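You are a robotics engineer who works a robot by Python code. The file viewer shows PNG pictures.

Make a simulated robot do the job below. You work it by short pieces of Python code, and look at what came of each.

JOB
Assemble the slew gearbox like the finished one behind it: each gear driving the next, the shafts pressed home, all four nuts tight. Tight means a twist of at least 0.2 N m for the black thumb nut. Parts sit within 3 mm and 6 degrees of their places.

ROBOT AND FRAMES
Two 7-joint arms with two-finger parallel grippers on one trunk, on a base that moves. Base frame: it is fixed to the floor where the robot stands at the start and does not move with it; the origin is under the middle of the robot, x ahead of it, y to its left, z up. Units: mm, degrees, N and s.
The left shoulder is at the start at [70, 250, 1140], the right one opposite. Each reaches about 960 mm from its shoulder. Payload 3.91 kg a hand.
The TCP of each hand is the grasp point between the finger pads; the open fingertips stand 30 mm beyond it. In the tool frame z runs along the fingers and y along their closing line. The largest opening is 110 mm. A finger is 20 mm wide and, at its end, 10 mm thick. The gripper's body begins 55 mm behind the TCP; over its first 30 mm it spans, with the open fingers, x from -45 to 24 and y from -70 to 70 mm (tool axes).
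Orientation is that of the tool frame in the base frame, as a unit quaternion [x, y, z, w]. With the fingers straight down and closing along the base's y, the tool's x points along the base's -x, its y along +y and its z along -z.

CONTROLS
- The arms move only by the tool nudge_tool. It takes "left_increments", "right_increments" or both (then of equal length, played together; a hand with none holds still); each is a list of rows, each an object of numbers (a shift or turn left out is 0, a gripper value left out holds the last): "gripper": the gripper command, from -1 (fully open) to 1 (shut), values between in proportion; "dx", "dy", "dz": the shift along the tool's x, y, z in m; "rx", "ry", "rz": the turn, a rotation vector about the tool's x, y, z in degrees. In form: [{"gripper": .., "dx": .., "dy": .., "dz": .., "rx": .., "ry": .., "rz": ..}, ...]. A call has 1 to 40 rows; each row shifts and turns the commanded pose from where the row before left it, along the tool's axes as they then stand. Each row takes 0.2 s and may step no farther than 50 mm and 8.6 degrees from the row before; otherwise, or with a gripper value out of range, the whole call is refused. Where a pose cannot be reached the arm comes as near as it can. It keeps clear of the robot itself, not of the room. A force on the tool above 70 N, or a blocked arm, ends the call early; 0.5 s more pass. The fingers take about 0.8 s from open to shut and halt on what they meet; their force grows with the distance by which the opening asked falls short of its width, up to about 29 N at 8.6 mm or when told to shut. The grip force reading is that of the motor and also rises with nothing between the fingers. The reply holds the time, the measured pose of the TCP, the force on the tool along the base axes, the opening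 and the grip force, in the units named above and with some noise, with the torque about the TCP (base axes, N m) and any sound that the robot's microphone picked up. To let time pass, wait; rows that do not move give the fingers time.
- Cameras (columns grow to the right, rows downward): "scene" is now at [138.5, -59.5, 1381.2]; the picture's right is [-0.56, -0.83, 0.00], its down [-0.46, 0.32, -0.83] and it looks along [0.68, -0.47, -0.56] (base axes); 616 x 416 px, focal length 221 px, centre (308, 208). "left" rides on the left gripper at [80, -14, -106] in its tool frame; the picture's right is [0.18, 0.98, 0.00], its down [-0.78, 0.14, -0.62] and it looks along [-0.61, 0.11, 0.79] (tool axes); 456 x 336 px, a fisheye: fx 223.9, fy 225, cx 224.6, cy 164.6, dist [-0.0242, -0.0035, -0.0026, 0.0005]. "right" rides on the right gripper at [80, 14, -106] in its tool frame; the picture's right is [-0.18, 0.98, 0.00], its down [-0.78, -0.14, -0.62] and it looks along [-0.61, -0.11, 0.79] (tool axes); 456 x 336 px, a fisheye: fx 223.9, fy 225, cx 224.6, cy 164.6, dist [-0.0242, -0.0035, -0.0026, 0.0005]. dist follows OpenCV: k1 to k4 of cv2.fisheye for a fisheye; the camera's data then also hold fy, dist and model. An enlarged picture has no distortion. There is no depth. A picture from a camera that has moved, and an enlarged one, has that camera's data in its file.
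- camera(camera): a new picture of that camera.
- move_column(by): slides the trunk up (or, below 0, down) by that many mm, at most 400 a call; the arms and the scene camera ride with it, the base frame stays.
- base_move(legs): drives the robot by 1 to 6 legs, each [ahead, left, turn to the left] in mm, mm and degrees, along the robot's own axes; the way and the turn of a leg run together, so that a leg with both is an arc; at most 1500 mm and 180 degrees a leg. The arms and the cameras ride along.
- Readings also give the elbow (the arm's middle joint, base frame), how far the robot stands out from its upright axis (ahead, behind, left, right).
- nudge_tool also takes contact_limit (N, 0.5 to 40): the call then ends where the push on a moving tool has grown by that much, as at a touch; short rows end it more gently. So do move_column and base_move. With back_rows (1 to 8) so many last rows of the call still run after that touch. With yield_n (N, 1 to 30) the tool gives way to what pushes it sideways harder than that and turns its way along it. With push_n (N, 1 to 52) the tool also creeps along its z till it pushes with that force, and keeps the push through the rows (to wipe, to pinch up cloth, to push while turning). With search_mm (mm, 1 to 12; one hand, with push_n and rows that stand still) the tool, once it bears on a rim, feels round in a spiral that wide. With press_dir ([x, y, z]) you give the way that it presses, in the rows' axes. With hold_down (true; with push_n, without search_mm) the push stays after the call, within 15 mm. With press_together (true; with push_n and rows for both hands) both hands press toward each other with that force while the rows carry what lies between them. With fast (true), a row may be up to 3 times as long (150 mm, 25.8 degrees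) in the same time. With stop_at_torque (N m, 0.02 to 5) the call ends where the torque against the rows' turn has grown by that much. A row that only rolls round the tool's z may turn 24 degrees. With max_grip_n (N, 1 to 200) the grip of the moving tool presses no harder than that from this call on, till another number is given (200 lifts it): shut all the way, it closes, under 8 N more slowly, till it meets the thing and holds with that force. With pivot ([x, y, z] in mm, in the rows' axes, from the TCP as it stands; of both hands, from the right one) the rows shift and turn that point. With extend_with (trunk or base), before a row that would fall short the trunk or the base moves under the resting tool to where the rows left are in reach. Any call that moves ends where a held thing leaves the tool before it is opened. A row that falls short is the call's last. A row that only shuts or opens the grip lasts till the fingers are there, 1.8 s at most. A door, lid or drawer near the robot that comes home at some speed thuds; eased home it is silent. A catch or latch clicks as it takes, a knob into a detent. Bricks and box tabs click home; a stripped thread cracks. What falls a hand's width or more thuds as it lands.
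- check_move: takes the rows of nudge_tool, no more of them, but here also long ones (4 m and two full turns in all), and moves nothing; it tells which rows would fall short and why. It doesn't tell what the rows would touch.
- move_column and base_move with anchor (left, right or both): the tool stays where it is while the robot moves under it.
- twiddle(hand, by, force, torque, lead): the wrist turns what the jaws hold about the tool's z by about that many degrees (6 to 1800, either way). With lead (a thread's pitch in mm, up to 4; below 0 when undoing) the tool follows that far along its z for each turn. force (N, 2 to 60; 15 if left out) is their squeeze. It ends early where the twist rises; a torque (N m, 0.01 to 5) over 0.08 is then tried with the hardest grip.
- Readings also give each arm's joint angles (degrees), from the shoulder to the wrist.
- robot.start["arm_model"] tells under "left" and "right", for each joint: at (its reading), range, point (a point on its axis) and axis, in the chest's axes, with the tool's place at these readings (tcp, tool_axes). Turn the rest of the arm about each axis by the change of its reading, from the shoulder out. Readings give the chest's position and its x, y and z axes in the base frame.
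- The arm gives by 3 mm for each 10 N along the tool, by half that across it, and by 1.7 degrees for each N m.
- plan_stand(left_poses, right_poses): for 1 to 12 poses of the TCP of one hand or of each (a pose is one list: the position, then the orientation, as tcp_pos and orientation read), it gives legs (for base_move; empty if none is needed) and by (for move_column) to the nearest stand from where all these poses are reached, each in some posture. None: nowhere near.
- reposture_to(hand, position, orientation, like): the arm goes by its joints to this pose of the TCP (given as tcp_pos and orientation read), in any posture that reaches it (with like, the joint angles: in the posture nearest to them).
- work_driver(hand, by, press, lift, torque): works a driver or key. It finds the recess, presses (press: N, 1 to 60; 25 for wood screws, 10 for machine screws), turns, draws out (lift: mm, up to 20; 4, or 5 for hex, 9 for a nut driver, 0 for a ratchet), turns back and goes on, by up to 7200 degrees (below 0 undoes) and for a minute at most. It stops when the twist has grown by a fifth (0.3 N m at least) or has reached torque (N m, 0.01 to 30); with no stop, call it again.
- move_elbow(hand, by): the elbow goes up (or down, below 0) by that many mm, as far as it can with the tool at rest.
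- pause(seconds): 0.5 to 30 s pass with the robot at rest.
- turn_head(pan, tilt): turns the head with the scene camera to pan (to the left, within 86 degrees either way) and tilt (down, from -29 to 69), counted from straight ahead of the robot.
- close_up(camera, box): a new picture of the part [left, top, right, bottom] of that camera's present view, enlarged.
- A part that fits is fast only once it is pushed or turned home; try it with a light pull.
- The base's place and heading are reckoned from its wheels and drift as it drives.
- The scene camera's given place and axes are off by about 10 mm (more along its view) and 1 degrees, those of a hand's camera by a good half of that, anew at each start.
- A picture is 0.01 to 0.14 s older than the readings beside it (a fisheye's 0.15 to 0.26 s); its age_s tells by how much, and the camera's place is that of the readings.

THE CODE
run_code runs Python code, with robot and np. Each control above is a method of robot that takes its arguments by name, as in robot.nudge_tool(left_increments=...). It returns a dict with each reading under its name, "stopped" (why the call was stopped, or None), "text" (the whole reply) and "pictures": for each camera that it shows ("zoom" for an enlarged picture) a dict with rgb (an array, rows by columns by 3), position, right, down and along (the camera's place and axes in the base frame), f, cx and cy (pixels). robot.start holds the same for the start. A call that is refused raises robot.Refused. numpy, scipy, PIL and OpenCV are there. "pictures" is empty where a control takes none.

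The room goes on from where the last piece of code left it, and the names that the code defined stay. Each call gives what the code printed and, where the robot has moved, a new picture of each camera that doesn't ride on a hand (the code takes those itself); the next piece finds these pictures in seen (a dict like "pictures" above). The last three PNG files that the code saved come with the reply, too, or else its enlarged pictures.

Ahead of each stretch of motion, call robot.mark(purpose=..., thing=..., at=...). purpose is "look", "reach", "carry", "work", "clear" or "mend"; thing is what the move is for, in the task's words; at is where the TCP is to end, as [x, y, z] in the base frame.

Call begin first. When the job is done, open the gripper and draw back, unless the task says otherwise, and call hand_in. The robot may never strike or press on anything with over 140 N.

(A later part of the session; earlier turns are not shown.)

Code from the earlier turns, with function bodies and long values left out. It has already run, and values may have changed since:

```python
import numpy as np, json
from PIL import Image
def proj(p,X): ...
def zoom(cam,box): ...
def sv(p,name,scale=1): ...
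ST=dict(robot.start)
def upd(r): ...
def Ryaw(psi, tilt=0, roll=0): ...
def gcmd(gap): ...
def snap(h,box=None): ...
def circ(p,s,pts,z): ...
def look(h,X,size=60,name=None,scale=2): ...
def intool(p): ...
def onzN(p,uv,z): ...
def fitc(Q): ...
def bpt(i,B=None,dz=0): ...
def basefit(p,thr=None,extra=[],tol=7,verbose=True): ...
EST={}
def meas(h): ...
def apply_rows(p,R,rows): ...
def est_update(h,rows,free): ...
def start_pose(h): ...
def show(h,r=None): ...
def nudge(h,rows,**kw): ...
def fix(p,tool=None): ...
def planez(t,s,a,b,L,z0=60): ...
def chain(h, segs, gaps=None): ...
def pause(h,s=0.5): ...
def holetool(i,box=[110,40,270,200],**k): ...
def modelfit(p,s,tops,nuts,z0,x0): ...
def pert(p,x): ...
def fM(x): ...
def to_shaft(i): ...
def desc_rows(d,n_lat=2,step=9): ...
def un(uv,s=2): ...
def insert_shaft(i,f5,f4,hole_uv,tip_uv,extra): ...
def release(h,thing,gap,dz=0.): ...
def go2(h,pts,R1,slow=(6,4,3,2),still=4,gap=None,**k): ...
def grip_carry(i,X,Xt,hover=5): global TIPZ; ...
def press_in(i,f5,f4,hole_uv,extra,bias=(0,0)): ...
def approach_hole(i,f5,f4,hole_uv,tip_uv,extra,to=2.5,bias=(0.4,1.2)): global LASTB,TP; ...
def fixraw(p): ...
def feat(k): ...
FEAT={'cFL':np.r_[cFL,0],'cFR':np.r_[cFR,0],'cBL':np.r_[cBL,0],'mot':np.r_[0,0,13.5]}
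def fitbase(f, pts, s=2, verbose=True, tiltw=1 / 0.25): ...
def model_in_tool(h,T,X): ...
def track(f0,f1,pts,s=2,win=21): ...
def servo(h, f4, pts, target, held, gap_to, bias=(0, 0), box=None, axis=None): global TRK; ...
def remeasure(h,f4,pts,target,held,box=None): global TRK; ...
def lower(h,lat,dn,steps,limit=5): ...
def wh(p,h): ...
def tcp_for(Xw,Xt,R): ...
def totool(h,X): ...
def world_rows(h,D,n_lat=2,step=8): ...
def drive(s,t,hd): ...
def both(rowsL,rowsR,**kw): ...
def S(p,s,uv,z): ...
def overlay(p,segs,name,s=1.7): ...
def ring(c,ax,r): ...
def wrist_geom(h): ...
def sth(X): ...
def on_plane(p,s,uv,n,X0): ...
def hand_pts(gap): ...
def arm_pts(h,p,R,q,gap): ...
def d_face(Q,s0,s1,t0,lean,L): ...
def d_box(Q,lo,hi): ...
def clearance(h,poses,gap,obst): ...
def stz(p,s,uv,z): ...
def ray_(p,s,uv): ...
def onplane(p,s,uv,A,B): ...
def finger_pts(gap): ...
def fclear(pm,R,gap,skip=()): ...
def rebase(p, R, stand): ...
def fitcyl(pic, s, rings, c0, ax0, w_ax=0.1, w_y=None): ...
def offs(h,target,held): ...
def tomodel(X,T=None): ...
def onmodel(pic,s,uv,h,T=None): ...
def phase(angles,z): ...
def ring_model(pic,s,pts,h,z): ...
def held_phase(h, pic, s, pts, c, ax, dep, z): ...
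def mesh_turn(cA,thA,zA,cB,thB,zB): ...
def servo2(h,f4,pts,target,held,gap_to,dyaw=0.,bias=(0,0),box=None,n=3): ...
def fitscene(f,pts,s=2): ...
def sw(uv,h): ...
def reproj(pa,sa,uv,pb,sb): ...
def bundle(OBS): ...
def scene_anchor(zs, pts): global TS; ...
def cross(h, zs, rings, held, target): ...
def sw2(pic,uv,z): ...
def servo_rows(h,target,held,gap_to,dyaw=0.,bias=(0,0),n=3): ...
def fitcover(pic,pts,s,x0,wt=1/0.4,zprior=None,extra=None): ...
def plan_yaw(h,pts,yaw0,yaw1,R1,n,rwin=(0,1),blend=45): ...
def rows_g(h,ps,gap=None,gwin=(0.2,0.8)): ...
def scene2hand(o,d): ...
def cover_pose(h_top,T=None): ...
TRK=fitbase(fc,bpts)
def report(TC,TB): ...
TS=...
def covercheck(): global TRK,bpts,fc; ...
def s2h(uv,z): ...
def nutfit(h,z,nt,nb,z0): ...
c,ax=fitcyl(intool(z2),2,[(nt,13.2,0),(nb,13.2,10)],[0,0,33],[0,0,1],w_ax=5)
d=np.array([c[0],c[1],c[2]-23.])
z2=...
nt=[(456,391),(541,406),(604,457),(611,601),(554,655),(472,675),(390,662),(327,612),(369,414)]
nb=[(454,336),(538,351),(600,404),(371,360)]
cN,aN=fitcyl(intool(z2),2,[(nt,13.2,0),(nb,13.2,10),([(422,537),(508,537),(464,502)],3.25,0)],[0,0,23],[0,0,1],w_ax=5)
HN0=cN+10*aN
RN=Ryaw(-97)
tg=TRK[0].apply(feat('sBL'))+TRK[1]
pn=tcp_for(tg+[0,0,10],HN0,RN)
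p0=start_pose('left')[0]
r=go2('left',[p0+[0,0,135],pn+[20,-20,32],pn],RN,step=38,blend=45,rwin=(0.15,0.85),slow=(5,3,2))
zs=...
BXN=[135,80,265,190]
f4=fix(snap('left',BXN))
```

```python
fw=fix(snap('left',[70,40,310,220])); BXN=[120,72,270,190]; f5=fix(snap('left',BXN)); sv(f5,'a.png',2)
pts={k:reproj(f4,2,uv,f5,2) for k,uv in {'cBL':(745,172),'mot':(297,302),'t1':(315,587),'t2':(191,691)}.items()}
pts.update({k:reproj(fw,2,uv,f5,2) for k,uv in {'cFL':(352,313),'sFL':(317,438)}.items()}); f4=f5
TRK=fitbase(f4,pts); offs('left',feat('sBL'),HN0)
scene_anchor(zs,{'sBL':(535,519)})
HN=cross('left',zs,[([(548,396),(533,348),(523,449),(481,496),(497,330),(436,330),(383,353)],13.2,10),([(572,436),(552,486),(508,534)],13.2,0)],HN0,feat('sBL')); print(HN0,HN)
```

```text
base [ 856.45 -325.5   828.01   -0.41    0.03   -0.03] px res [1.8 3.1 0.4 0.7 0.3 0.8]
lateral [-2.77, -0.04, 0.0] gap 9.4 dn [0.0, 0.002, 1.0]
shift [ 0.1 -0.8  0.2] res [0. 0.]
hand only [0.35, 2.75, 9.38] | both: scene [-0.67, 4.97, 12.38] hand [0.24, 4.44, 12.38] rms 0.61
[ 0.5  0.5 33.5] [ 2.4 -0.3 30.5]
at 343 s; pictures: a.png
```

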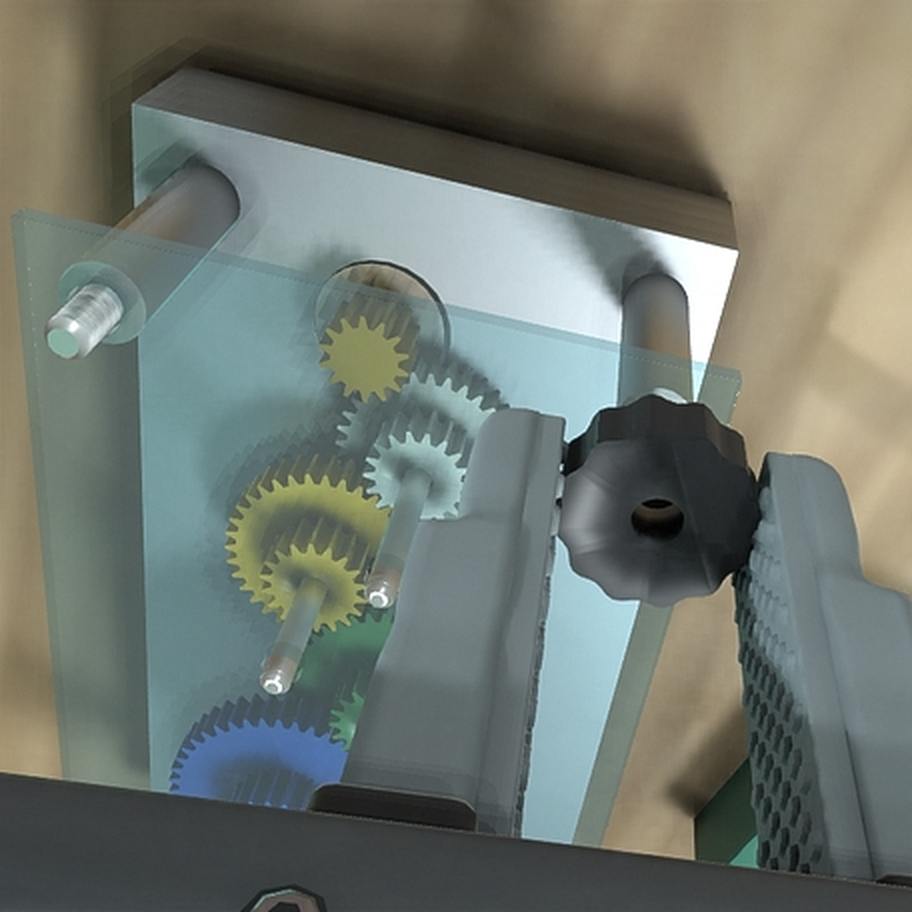

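```python
from PIL import ImageDraw
def overlay(h,zs,c,name='a.png',r=13.2,Hn=10):
    p,R=start_pose(h); im=Image.fromarray(zs['rgb']).resize((1232,832),Image.LANCZOS); im=Image.fromarray((255*(np.array(im)/255.)**0.6).astype(np.uint8)); dr=ImageDraw.Draw(im)
    def px(Xt): return (proj(zs,TS[0].apply(tomodel(R.apply(Xt)+p))+TS[1])+.5)*2-.5
    def dot(U,col):
        for u,v in U: dr.ellipse([u-3,v-3,u+3,v+3],outline=col)
    a=np.radians(15+30*np.arange(12))
    dot(px(np.c_[r*np.cos(a),r*np.sin(a),0*a]+c),(255,0,0)); dot(px(np.c_[r*np.cos(a),r*np.sin(a),0*a+Hn]+c),(255,255,0)); dot(px([c]),(255,0,255))
    g=ST[h+'_finger_gap']/2
    dot(px(np.array([[x,s*y,30] for x in (-10,10) for s in (-1,1) for y in (g,g+10)])),(0,255,255))
    dot((proj(zs,TS[0].apply(np.array([feat(k) for k in ('sBL','sFL','sBR','sFR','t1','t2')]))+TS[1])+.5)*2-.5,(0,0,255))
    im.save(name)
overlay('left',zs,cN)
```

```text
at 343 s; pictures: a.png
```

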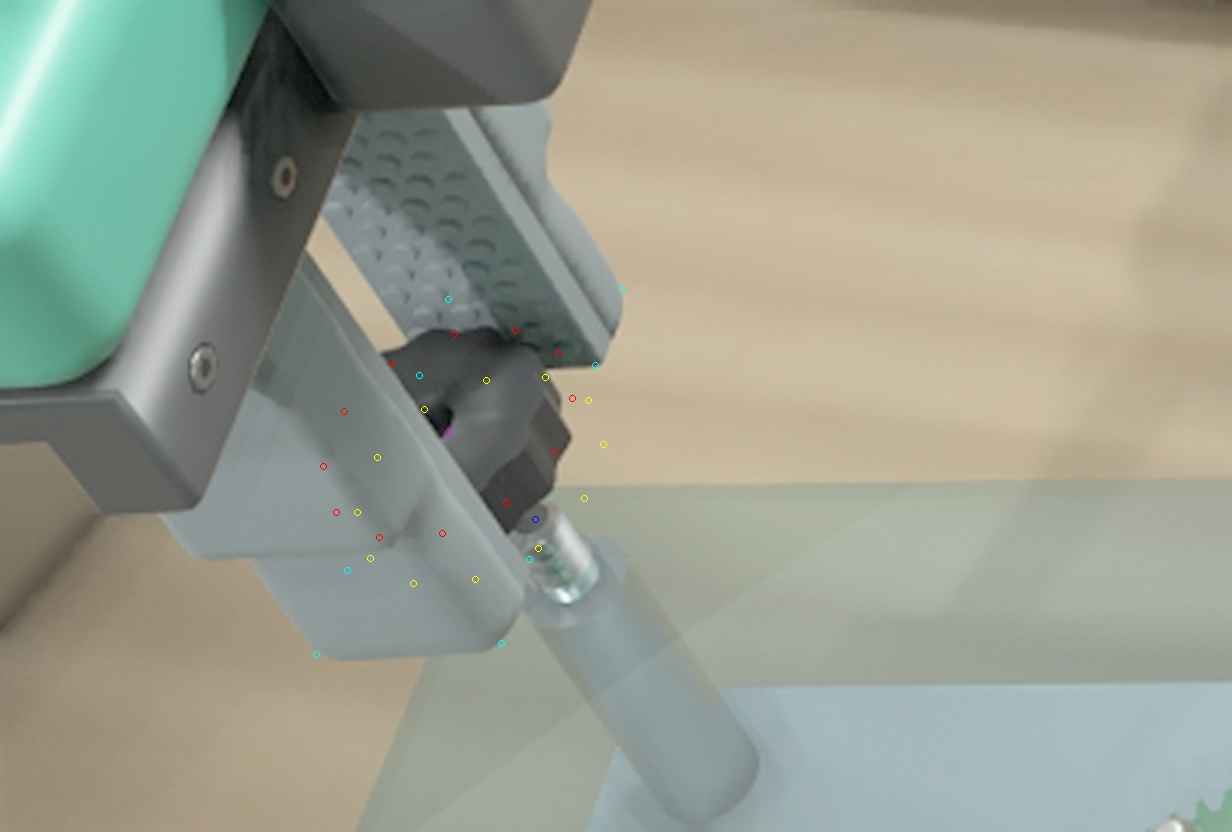

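```python
z3=fix(snap('left',[175,80,275,180])); im=Image.fromarray(z3['rgb']).resize((912,912),Image.LANCZOS); Image.fromarray((255*(np.array(im)/255.)**0.6).astype(np.uint8)).save('a.png')
zs3=zoom('scene',[184,268,205,284]); im=Image.fromarray(zs3['rgb']).resize((1232,832),Image.LANCZOS); Image.fromarray((255*(np.array(im)/255.)**0.55).astype(np.uint8)).save('b.png')
overlay('left',zs3,cN,'c.png')
```

```text
at 343 s; pictures: a.png, b.png, c.png
```

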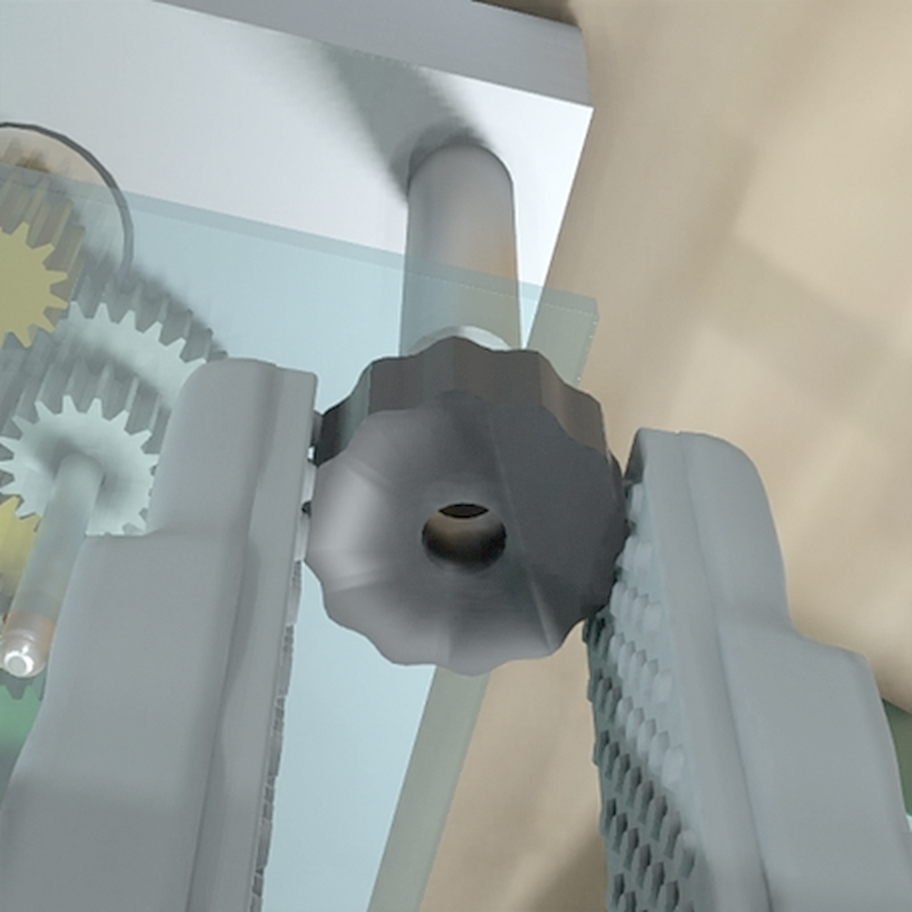

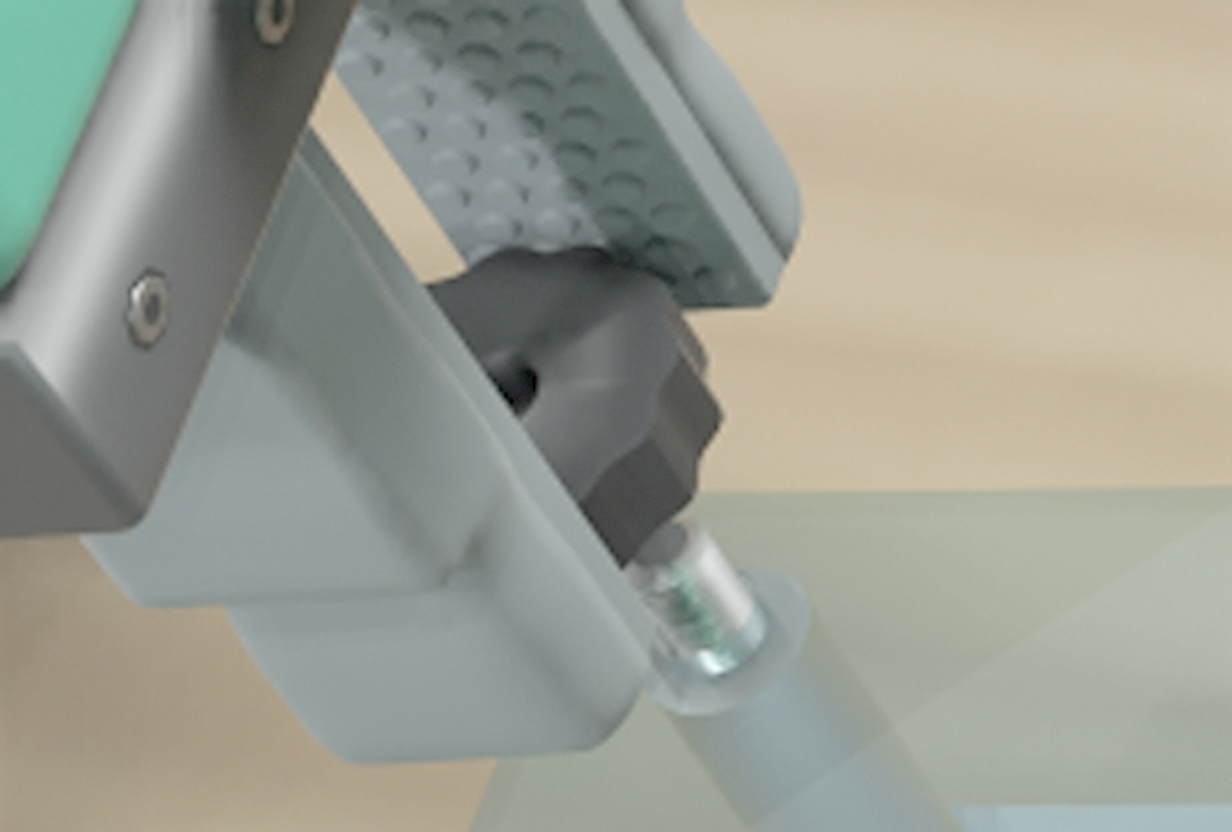

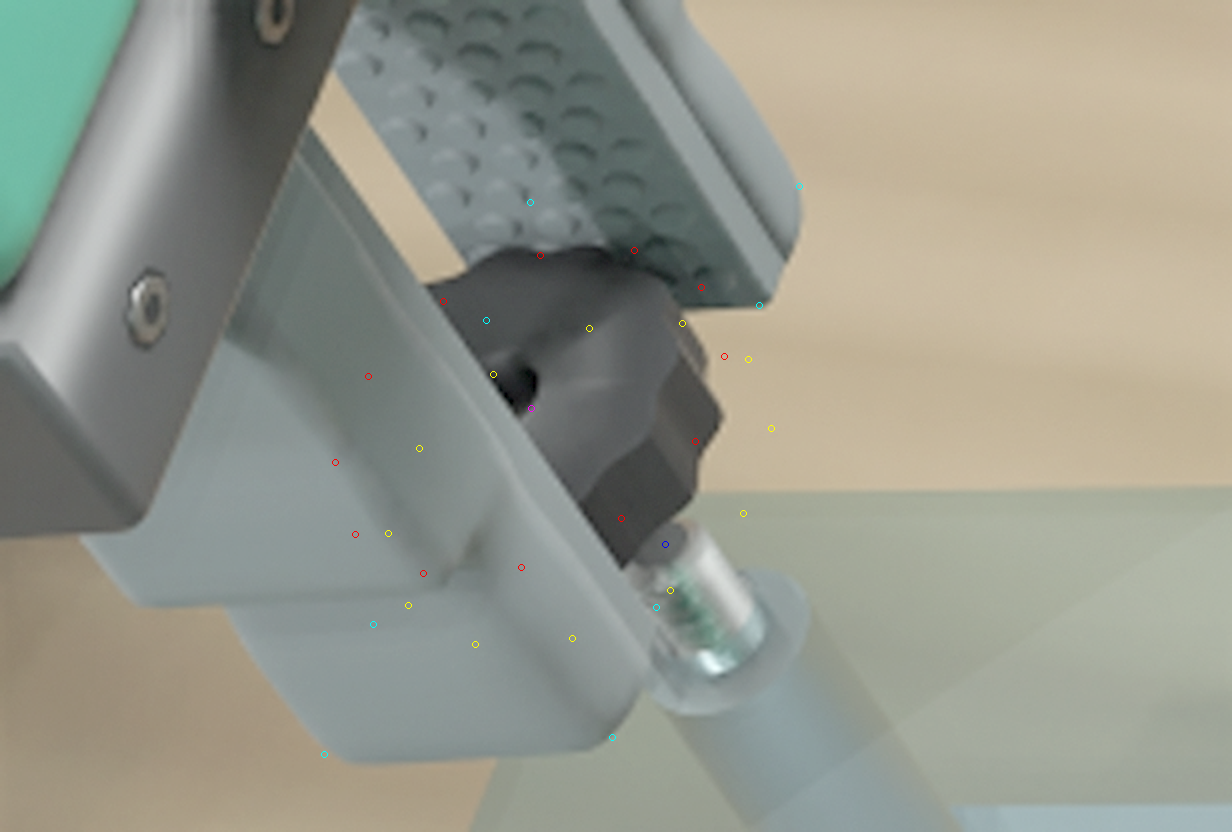

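```python
nt=[(456,391),(541,406),(604,457),(611,601),(554,655),(472,675),(390,662),(327,612),(369,414)]
for Hn in (9,10):
    cN,aN=fitcyl(intool(z3),2,[(nt,13.,0),(nb,13.,Hn),([(422,537),(508,537),(464,502)],3.25,0)],[0,0,23],[0,0,1],w_ax=5)
    HN0=cN+Hn*aN
    scene_anchor(zs3,{'sBL':(664,543)})
    HN=cross('left',zs3,[([(515,248),(603,248),(665,285),(680,352),(648,432)],13,Hn),([(706,358),(723,418),(692,498)],13,0),([(538,385)],3.25,Hn)],HN0,feat('sBL')); print(Hn,HN0,HN)
```

```text
top [2.42, 0.13, 20.47] axis [0.002, 0.002, 1.0] dtilt [-0.1  0.1] rms mm 0.108
shift [0.1 0.1 0.1] res [ 0. -0.]
hand only [0.22, 4.7, 13.36] | both: scene [-0.28, 4.71, 12.86] hand [0.24, 4.42, 12.86] rms 0.15
9 [ 2.4  0.1 29.5] [ 2.3 -0.1 30. ]
top [1.66, 0.3, 21.65] axis [-0.01, 0.001, 1.0] dtilt [-0.1 -0.5] rms mm 0.132
shift [0. 0. 0.] res [ 0. -0.]
hand only [0.29, 3.81, 11.18] | both: scene [-0.38, 4.75, 12.08] hand [0.26, 4.31, 12.08] rms 0.29
10 [ 1.6  0.3 31.7] [ 2.2 -0.1 30.8]
at 343 s; pictures: none, as the robot has not moved
```

```python
HN=np.array([2.3,0.,30.]); cN=HN-[0,0,9]
pts.pop('mot')
f4,pts,lat,ax,dn=servo2('left',f4,pts,feat('sBL'),HN,3.5,0,box=BXN,n=4)
zs3=zoom('scene',[184,268,205,284]); overlay('left',zs3,cN,'c.png',r=13,Hn=9)
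```

```text
left t 344.6 pos [ 906.38 -320.72  923.63] yaw -96.86 lean [-0.13  0.1 ] F [0.2, 0.8, 2.0] T [0.06, -0.01, -0.03] gap 24.4 gf 22.6 stopped: None
   innov [-0.1 -0.9  0.3] [0.17, 0.17, -0.2]
   meanF [0.35, 0.29, 1.82]
base [ 856.66 -324.92  828.18   -0.2    -0.09   -0.15] px res [0.6 0.2 0.5 0.5]
tracked ['cBL', 't1', 't2', 'cFL'] lateral [ 1.3 -0.   0. ] gap 3.4
at 345 s; pictures: scene, b.png, c.png
```

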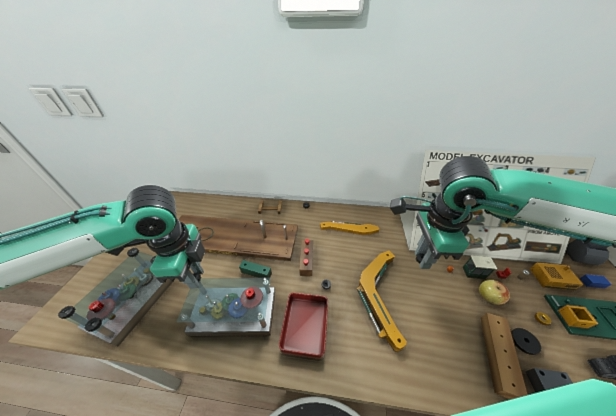

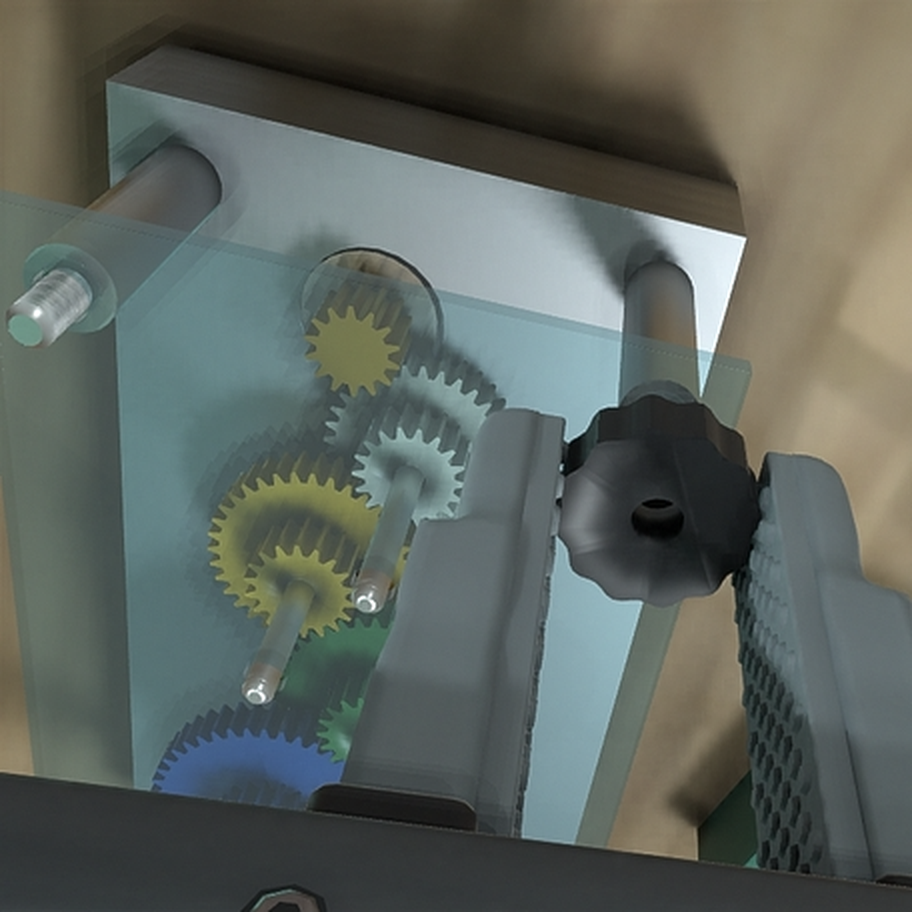

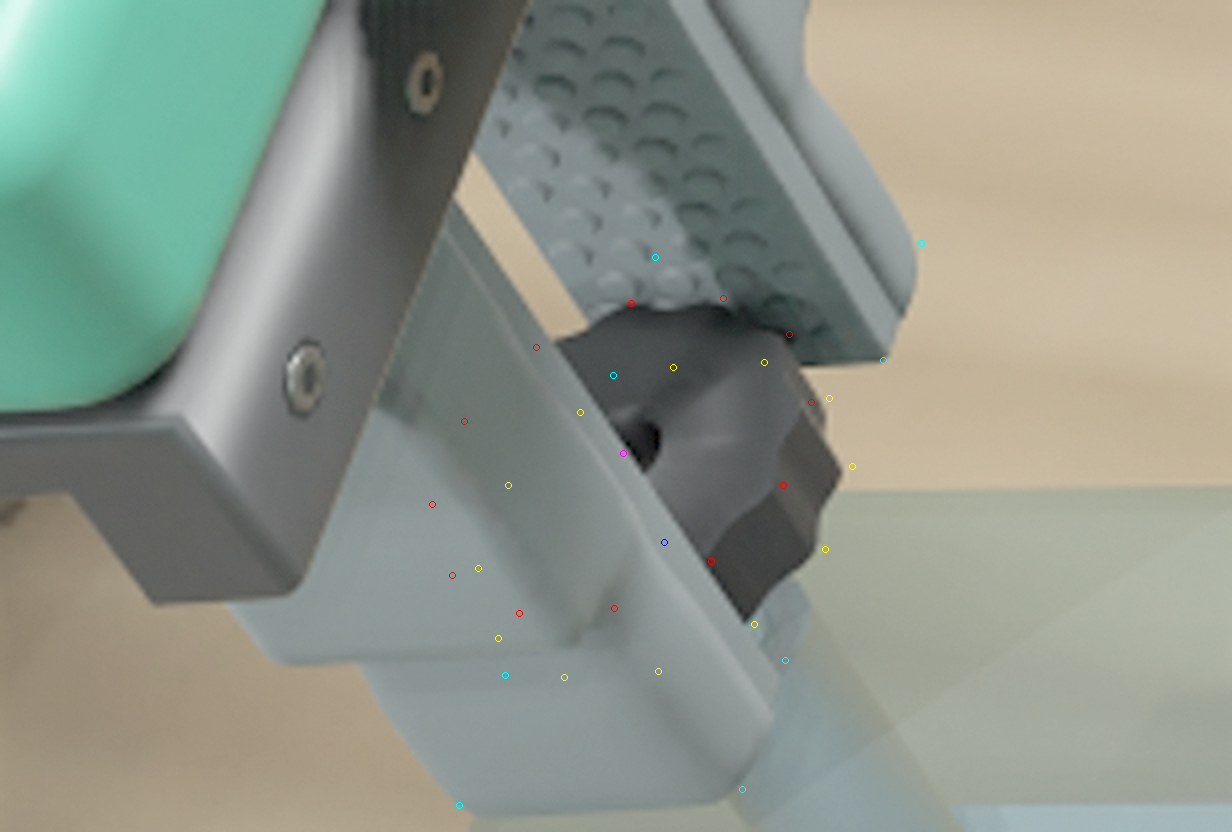

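```python
pb=start_pose('left')[0]
r=lower('left',np.array([0.9,0,0]),dn,[0,0.5,1,1,1,1,1,1,1],limit=4)
print(r['text'][-600:])
f4,pts,lat,ax,dn=remeasure('left',f4,pts,feat('sBL'),HN,BXN)
zs3=zoom('scene',[184,268,205,284]); overlay('left',zs3,cN,'c.png',r=13,Hn=9)
```

```text
left t 347.0 pos [ 905.77 -319.82  917.89] yaw -96.81 lean [-0.35  0.12] F [0.4, 0.3, -1.4] T [0.05, 0.06, 0.03] gap 24.4 gf 22.9 stopped: stopped in row 9 (left hand): the force on the tool changed by as much as was asked; the commanded pose now lies on the row's line, as far along as the tool got
   >> ["stopped in row 9 (left hand): the force on the tool changed by as much as was asked; the commanded pose now lies on the row's line, as far along as the tool got"]
went down 5.7 of 7.5
ngles: [79.6, 75.4, -77.4, 135.4, -90.4, 93.8, -17.4]
right_elbow: [630.5, -1149.1, 1124.8]
left joints allow a turn about the tool's z of: [140.0, -200.0]
trunk travel left (down, up): [-578.0, 362.0]
robot x, y, heading: [440.7, -515.8, 0.1]
stands out: [525.0, 290.0, 618.0, 706.0]
chest position: [444.5, -517.9, 1142.7]
chest axes: [[1.0, 0.0009, -0.0031], [-0.0009, 1.0, 0.0003], [0.0031, -0.0003, 1.0]]
head pan, tilt: [-10.1, 41.9]
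stopped in row 9 (left hand): the force on the tool changed by as much as was asked; the commanded pose now lies on the row's line, as far along as the tool got
base [ 855.63 -324.91  828.12   -0.26   -0.06   -0.06] px res [0.4 0.2 0.5 0.4]
tracked ['cBL', 't1', 't2', 'cFL'] lateral [ 0.3 -0.1  0. ] gap -2.2
at 347 s; pictures: scene, b.png, c.png
```

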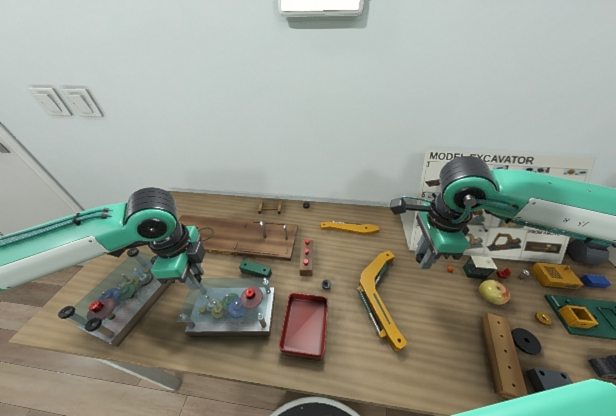

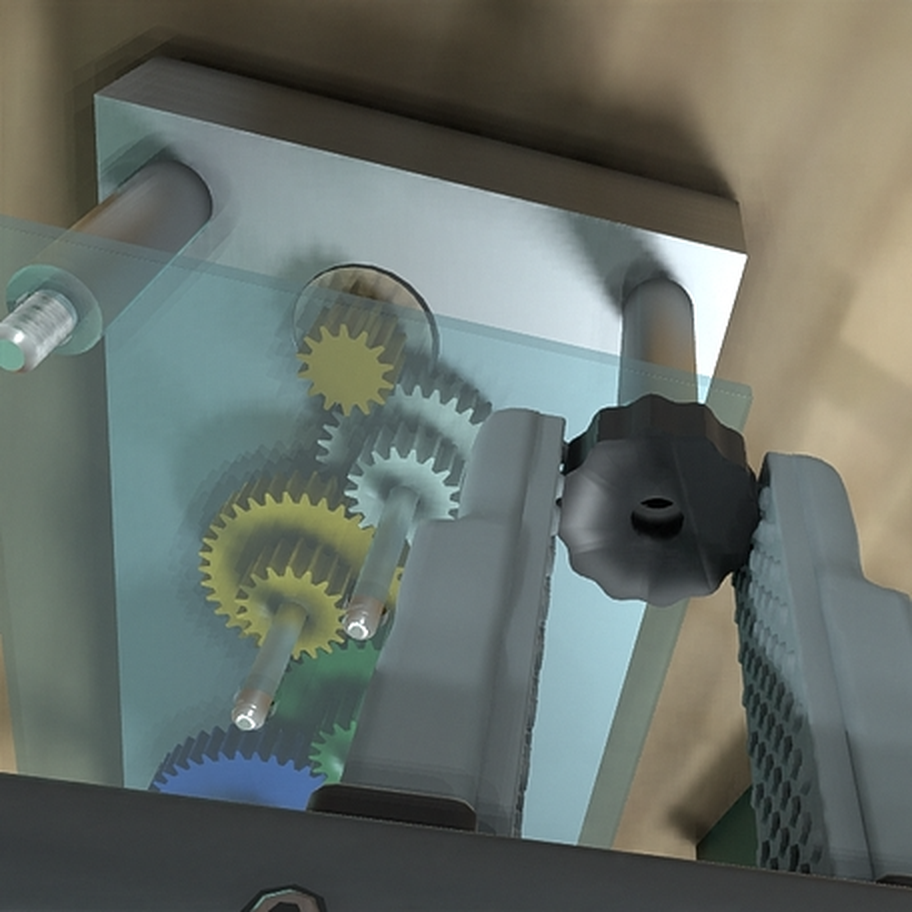

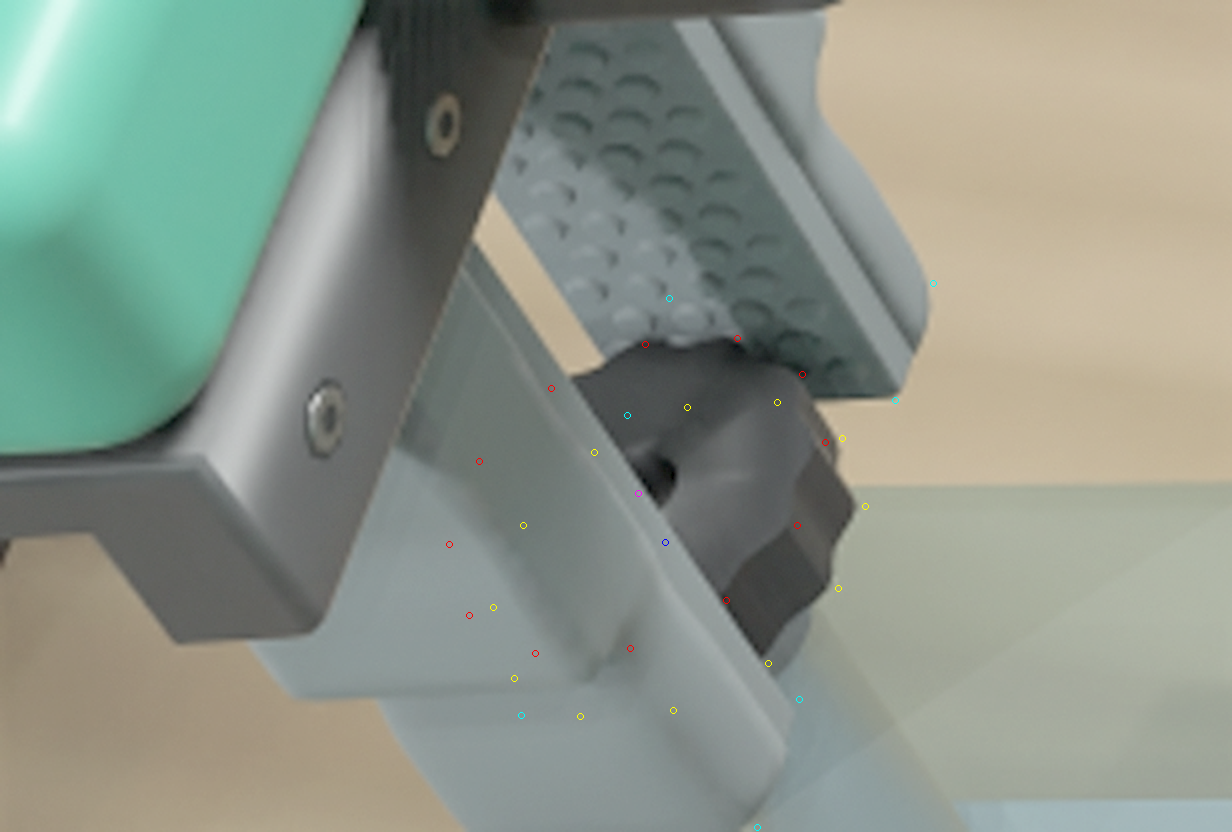

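```python
robot.mark(purpose='work',thing='black thumb nut',at=[float(x) for x in start_pose('left')[0]-[0,0,5]])
z0=start_pose('left')[0][2]
r=nudge('left',[dict(rz=8.)]*16,pivot=[2.5,0.,30.],push_n=4,stop_at_torque=0.15)
print(r['text'][-500:]); print('sank',z0-start_pose('left')[0][2])
f=fix(snap('left')); sv(f,'a.png',2)
zs3=zoom('scene',[175,262,217,292]); sv(zs3,'b.png',2)
```

```text
left t 350.7 pos [ 905.67 -314.89  918.36] yaw 135.05 lean [-0.07  0.06] F [-3.0, 1.9, 4.4] T [0.06, 0.06, 0.04] gap 24.4 gf 23.4 stopped: None
right_finger_gap: 24.1
right_gripper_force: 22.7
right_joint angles: [79.6, 75.4, -77.4, 135.4, -90.4, 93.8, -17.5]
right_elbow: [630.5, -1149.1, 1124.8]
left joints allow a turn about the tool's z of: [20.0, -320.0]
trunk travel left (down, up): [-578.0, 362.0]
robot x, y, heading: [440.7, -515.8, 0.1]
stands out: [557.0, 290.0, 621.0, 706.0]
chest position: [444.6, -518.6, 1141.8]
chest axes: [[1.0, 0.0009, -0.0023], [-0.0009, 1.0, 0.0002], [0.0023, -0.0002, 1.0]]
head pan, tilt: [-10.1, 41.9]
sank -0.470981518793792
at 351 s; pictures: scene, a.png, b.png
```

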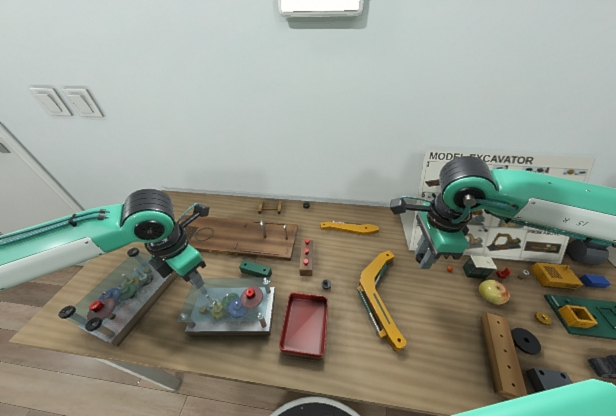

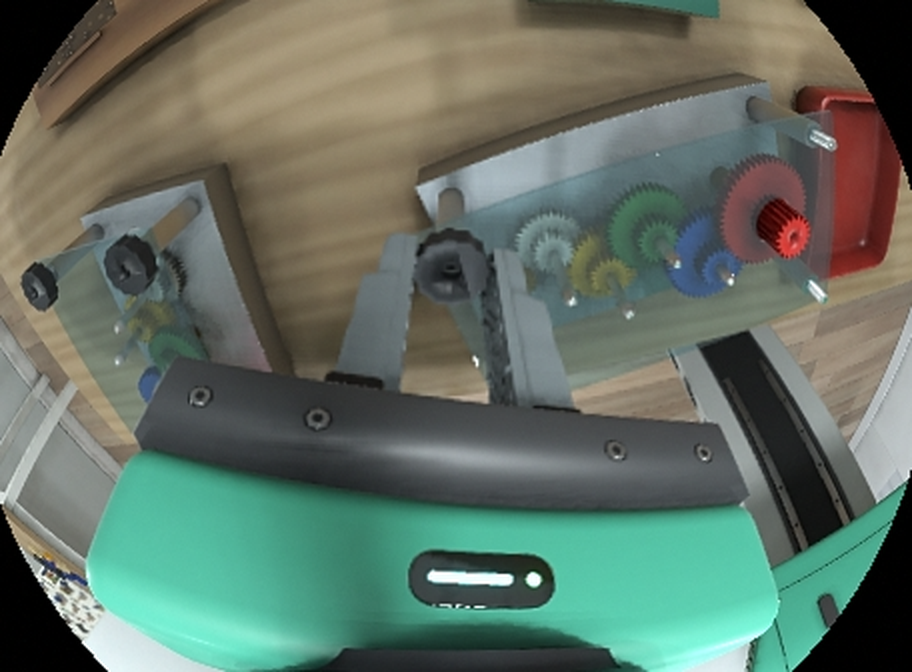

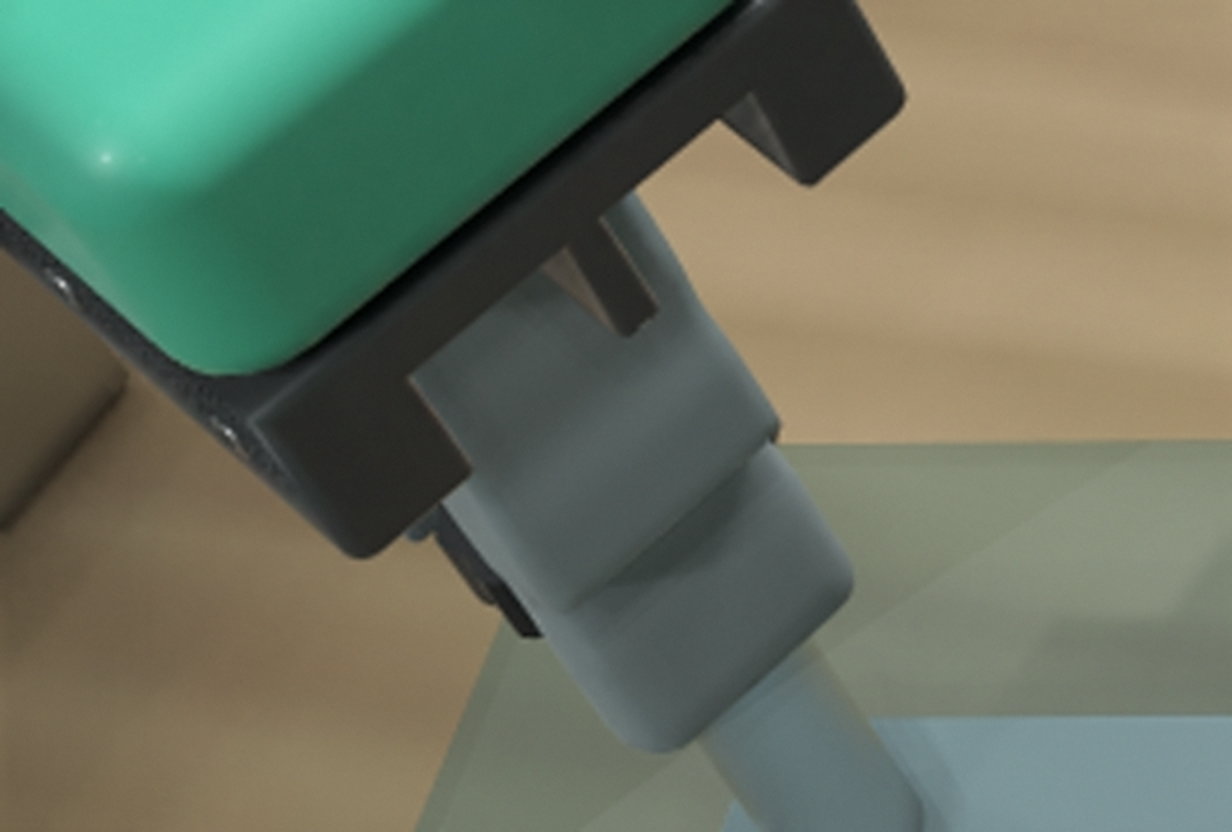

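```python
r=nudge('left',[dict(dz=-0.001),dict(gripper=gcmd(33)),dict(dx=0.0018,dz=-0.002),{},{},{}])
z3=fix(snap('left',[175,80,275,180])); im=Image.fromarray(z3['rgb']).resize((912,912),Image.LANCZOS); Image.fromarray((255*(np.array(im)/255.)**0.6).astype(np.uint8)).save('a.png')
f4=fix(snap('left',[190,20,440,180])); sv(f4,'b.png',2)
print({k:np.round(proj(f4,TRK[0].apply(feat(k))+TRK[1])[0]*2) for k in ['t1','t2','t3','t4','sBR','sFR','cBR','cBL']})
```

```text
left t 352.1 pos [ 906.32 -316.34  919.29] yaw 135.05 lean [-0.09  0.1 ] F [0.1, 0.7, 0.4] T [0.0, 0.02, -0.02] gap 33.5 gf 0.1 stopped: None
   innov [-0.7 -0.2 -2.4] [0.04, -0.09, -0.0]
   meanF [-0.06, -0.2, 0.23]
{'t1': array([185., 814.]), 't2': array([243., 823.]), 't3': array([295., 773.]), 't4': array([365., 784.]), 'sBR': array([595., 576.]), 'sFR': array([529., 794.]), 'cBR': array([481., 510.]), 'cBL': array([ 43., 714.])}
at 352 s; pictures: scene, a.png, b.png
```

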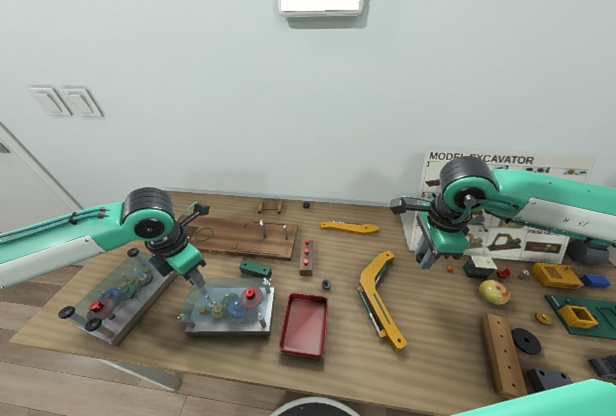

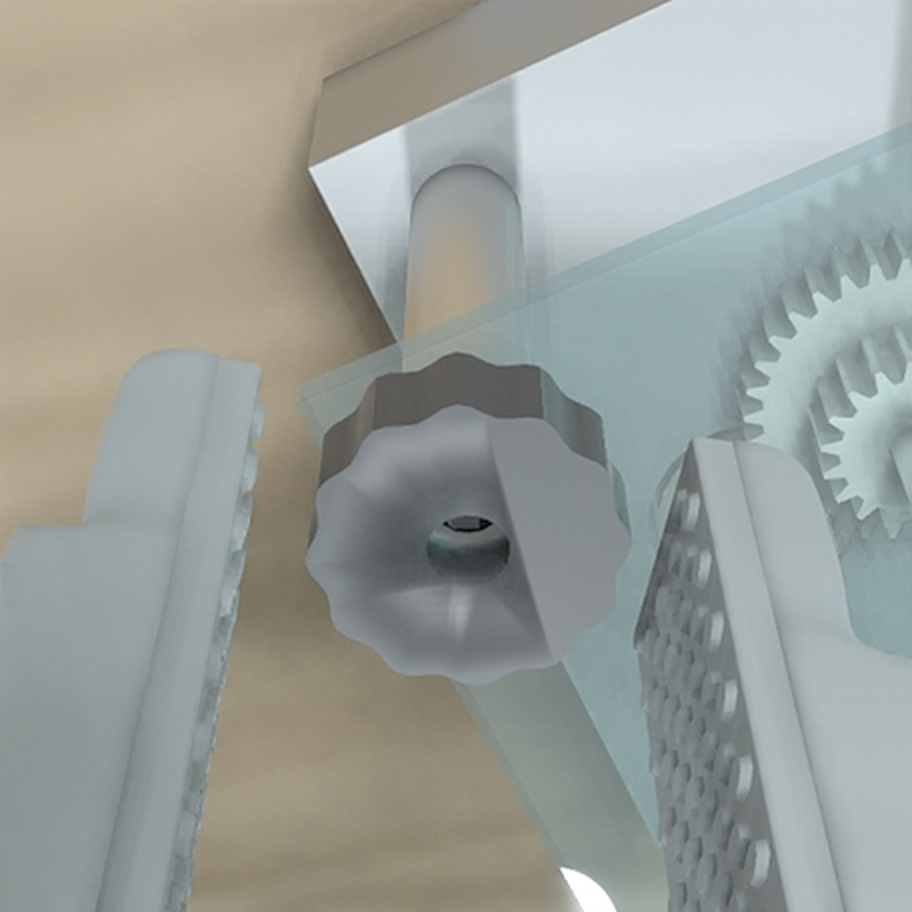

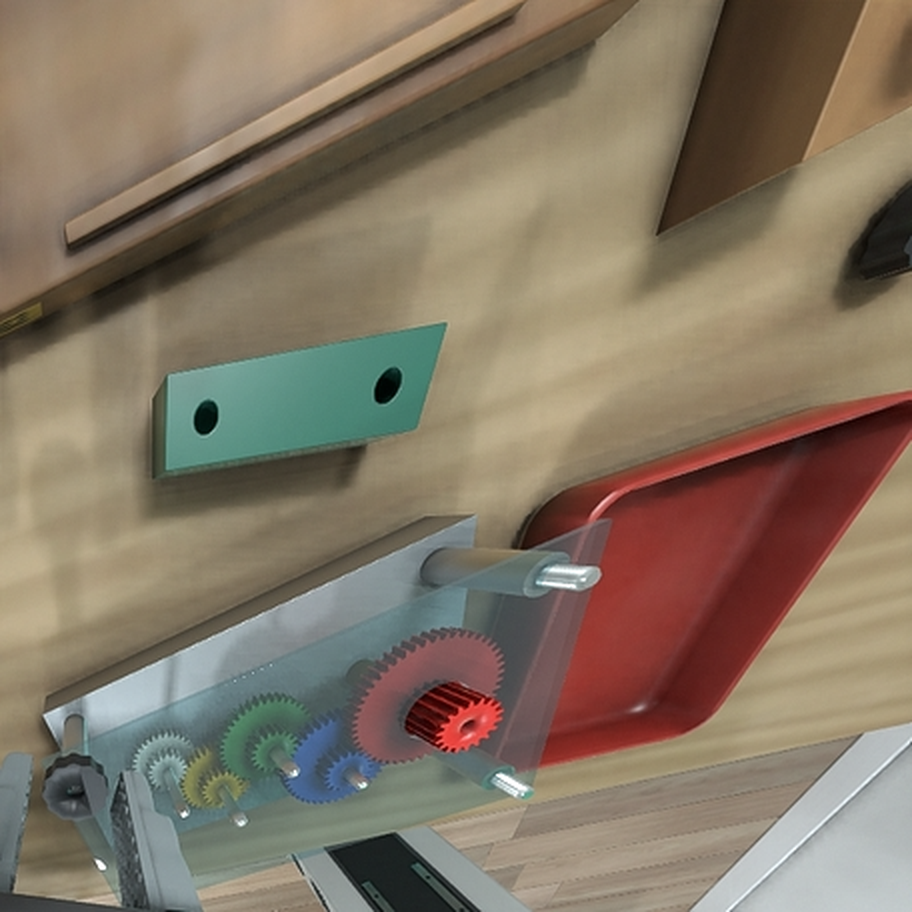

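```python
nt=[(460,405),(544,419),(607,468),(631,541),(615,612),(557,665),(476,685),(394,672),(332,624),(306,555),(320,482),(374,429)]
nb=[(459,352),(540,366),(602,414),(377,376),(325,432)]
c,ax=fitcyl(intool(z3),2,[(nt,13.,0),(nb,13.,9)],[0,0,23],[0,0,1],w_ax=1)
print('stud in tool (pose based)',totool('left',TRK[0].apply(feat('sBL'))+TRK[1]))
```

```text
top [0.82, 0.78, 21.37] axis [0.001, 0.006, 1.0] dtilt [-0.3  0. ] rms mm 0.083
stud in tool (pose based) [ 0.3  0.9 29.2]
at 352 s; pictures: none, as the robot has not moved
```

```python
nudge('left',[dict(dx=0.0005,dy=0.0007,dz=-0.0015)])
def twid(h,by,lead,torque=None,force=15):
    kw=dict(hand=h,by=by,force=force,lead=lead)
    if torque: kw['torque']=torque
    r=upd(robot.twiddle(**kw)); EST[h]=meas(h); show(h)
    known=('t:','left','right','trunk','robot x','stands','chest','head')
    print('   >>',[l for l in r['text'].split('\n') if l.strip() and not l.startswith(known)],ST[h+'_joint angles']); return r
def nutpic(h,name):
    z=fix(snap(h,[175,80,275,180] if h=='left' else [180,80,280,180])); im=Image.fromarray(z['rgb']).resize((912,912),Image.LANCZOS); Image.fromarray((255*(np.array(im)/255.)**0.6).astype(np.uint8)).save(name); return z
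r=twid('left',720,1.0,torque=0.3)
z3=nutpic('left','a.png')
```

```text
left t 352.7 pos [ 906.59 -317.51  920.53] yaw 135.04 lean [-0.09  0.12] F [0.6, -0.6, -0.2] T [-0.02, 0.0, 0.02] gap 33.5 gf 0.1 stopped: None
   innov [ 0.8 -0.6 -0.5] [0.04, -0.06, 0.01]
left t 396.5 pos [ 906.8  -317.47  919.09] yaw 134.93 lean [-0.1   0.72] F [-0.1, -0.2, -1.1] T [-0.03, -0.03, -0.01] gap 38.5 gf 0.1 stopped: None
   >> ['fingers rolled: 720.0', 'strokes: 5'] [66.0, 48.3, -67.5, 124.0, 78.9, -102.7, -153.7]
at 397 s; pictures: scene, a.png
```

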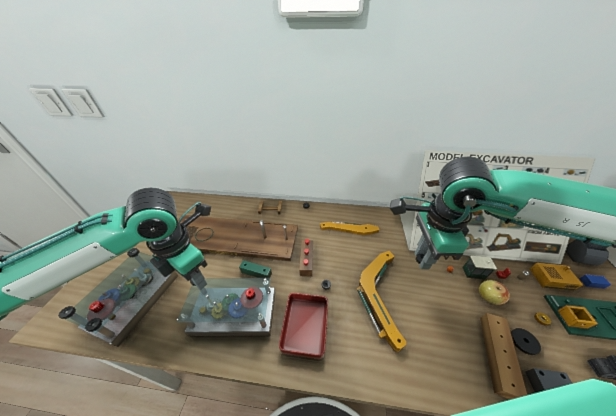

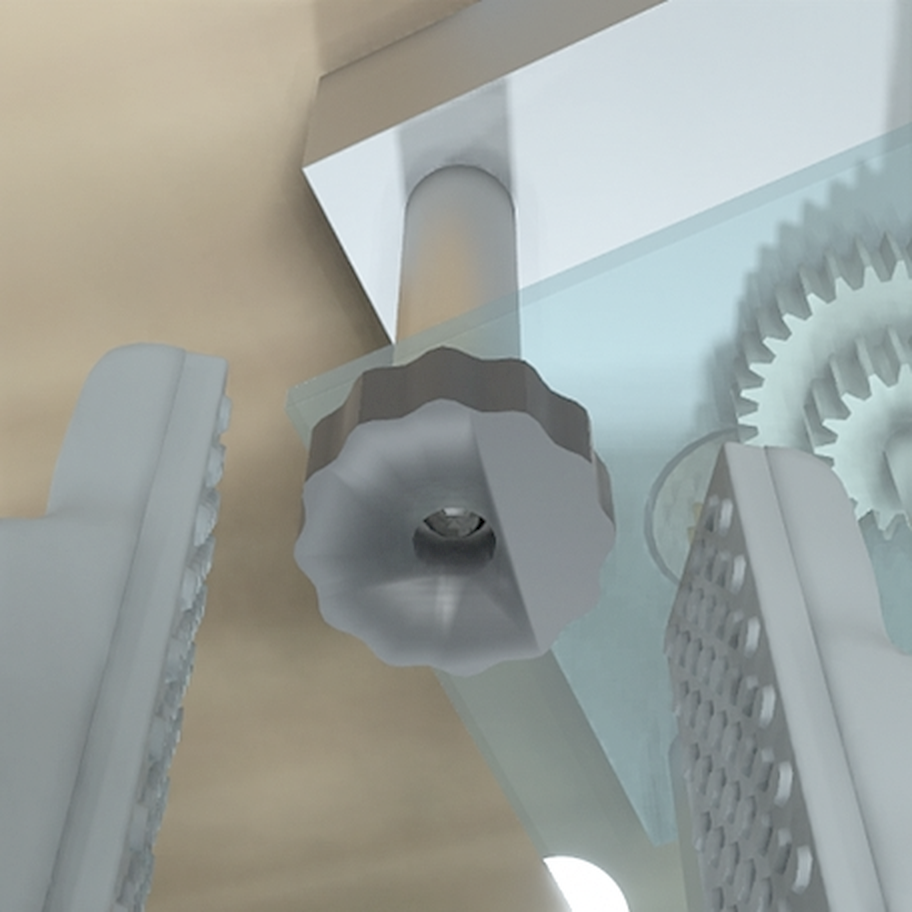

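```python
nt=[(442,399),(526,411),(590,459),(615,531),(602,602),(545,655),(465,676),(384,664),(322,618),(294,549),(306,477),(358,423)]
nb=[(441,346),(522,360),(585,407),(361,371),(311,428)]
c2,ax=fitcyl(intool(z3),2,[(nt,13.,0),(nb,13.,9)],[0,0,23],[0,0,1],w_ax=1)
# height of the nut over the base corner seen in the same picture
def hrel(z,uv,c,k,h='left'):
    R=start_pose(h)[1]; o,d=ray_(intool(z),2,uv); v=R.inv().apply(TRK[0].apply(FEAT['c'+k]-FEAT['s'+k]*[1,1,0])); dn=R.inv().apply([0,0,-1.])
    x=np.linalg.lstsq(np.c_[d,-dn],c+v-o,rcond=None); return x[0][1]
print('nut top over base now %.1f'%hrel(z3,(303,168),c2,'BL'),'before %.1f'%hrel(z3,(309,168),c,'BL'))
zs3=zoom('scene',[110,295,140,315]); sv(zs3,'b.png',1)
zm=look('left',[985,-205,880],60,'c.png')
```

```text
top [0.23, -0.26, 23.24] axis [-0.001, 0.004, 1.0] dtilt [-0.2 -0. ] rms mm 0.104
nut top over base now 65.3 before 65.9
at 397 s; pictures: b.png, c.png
```

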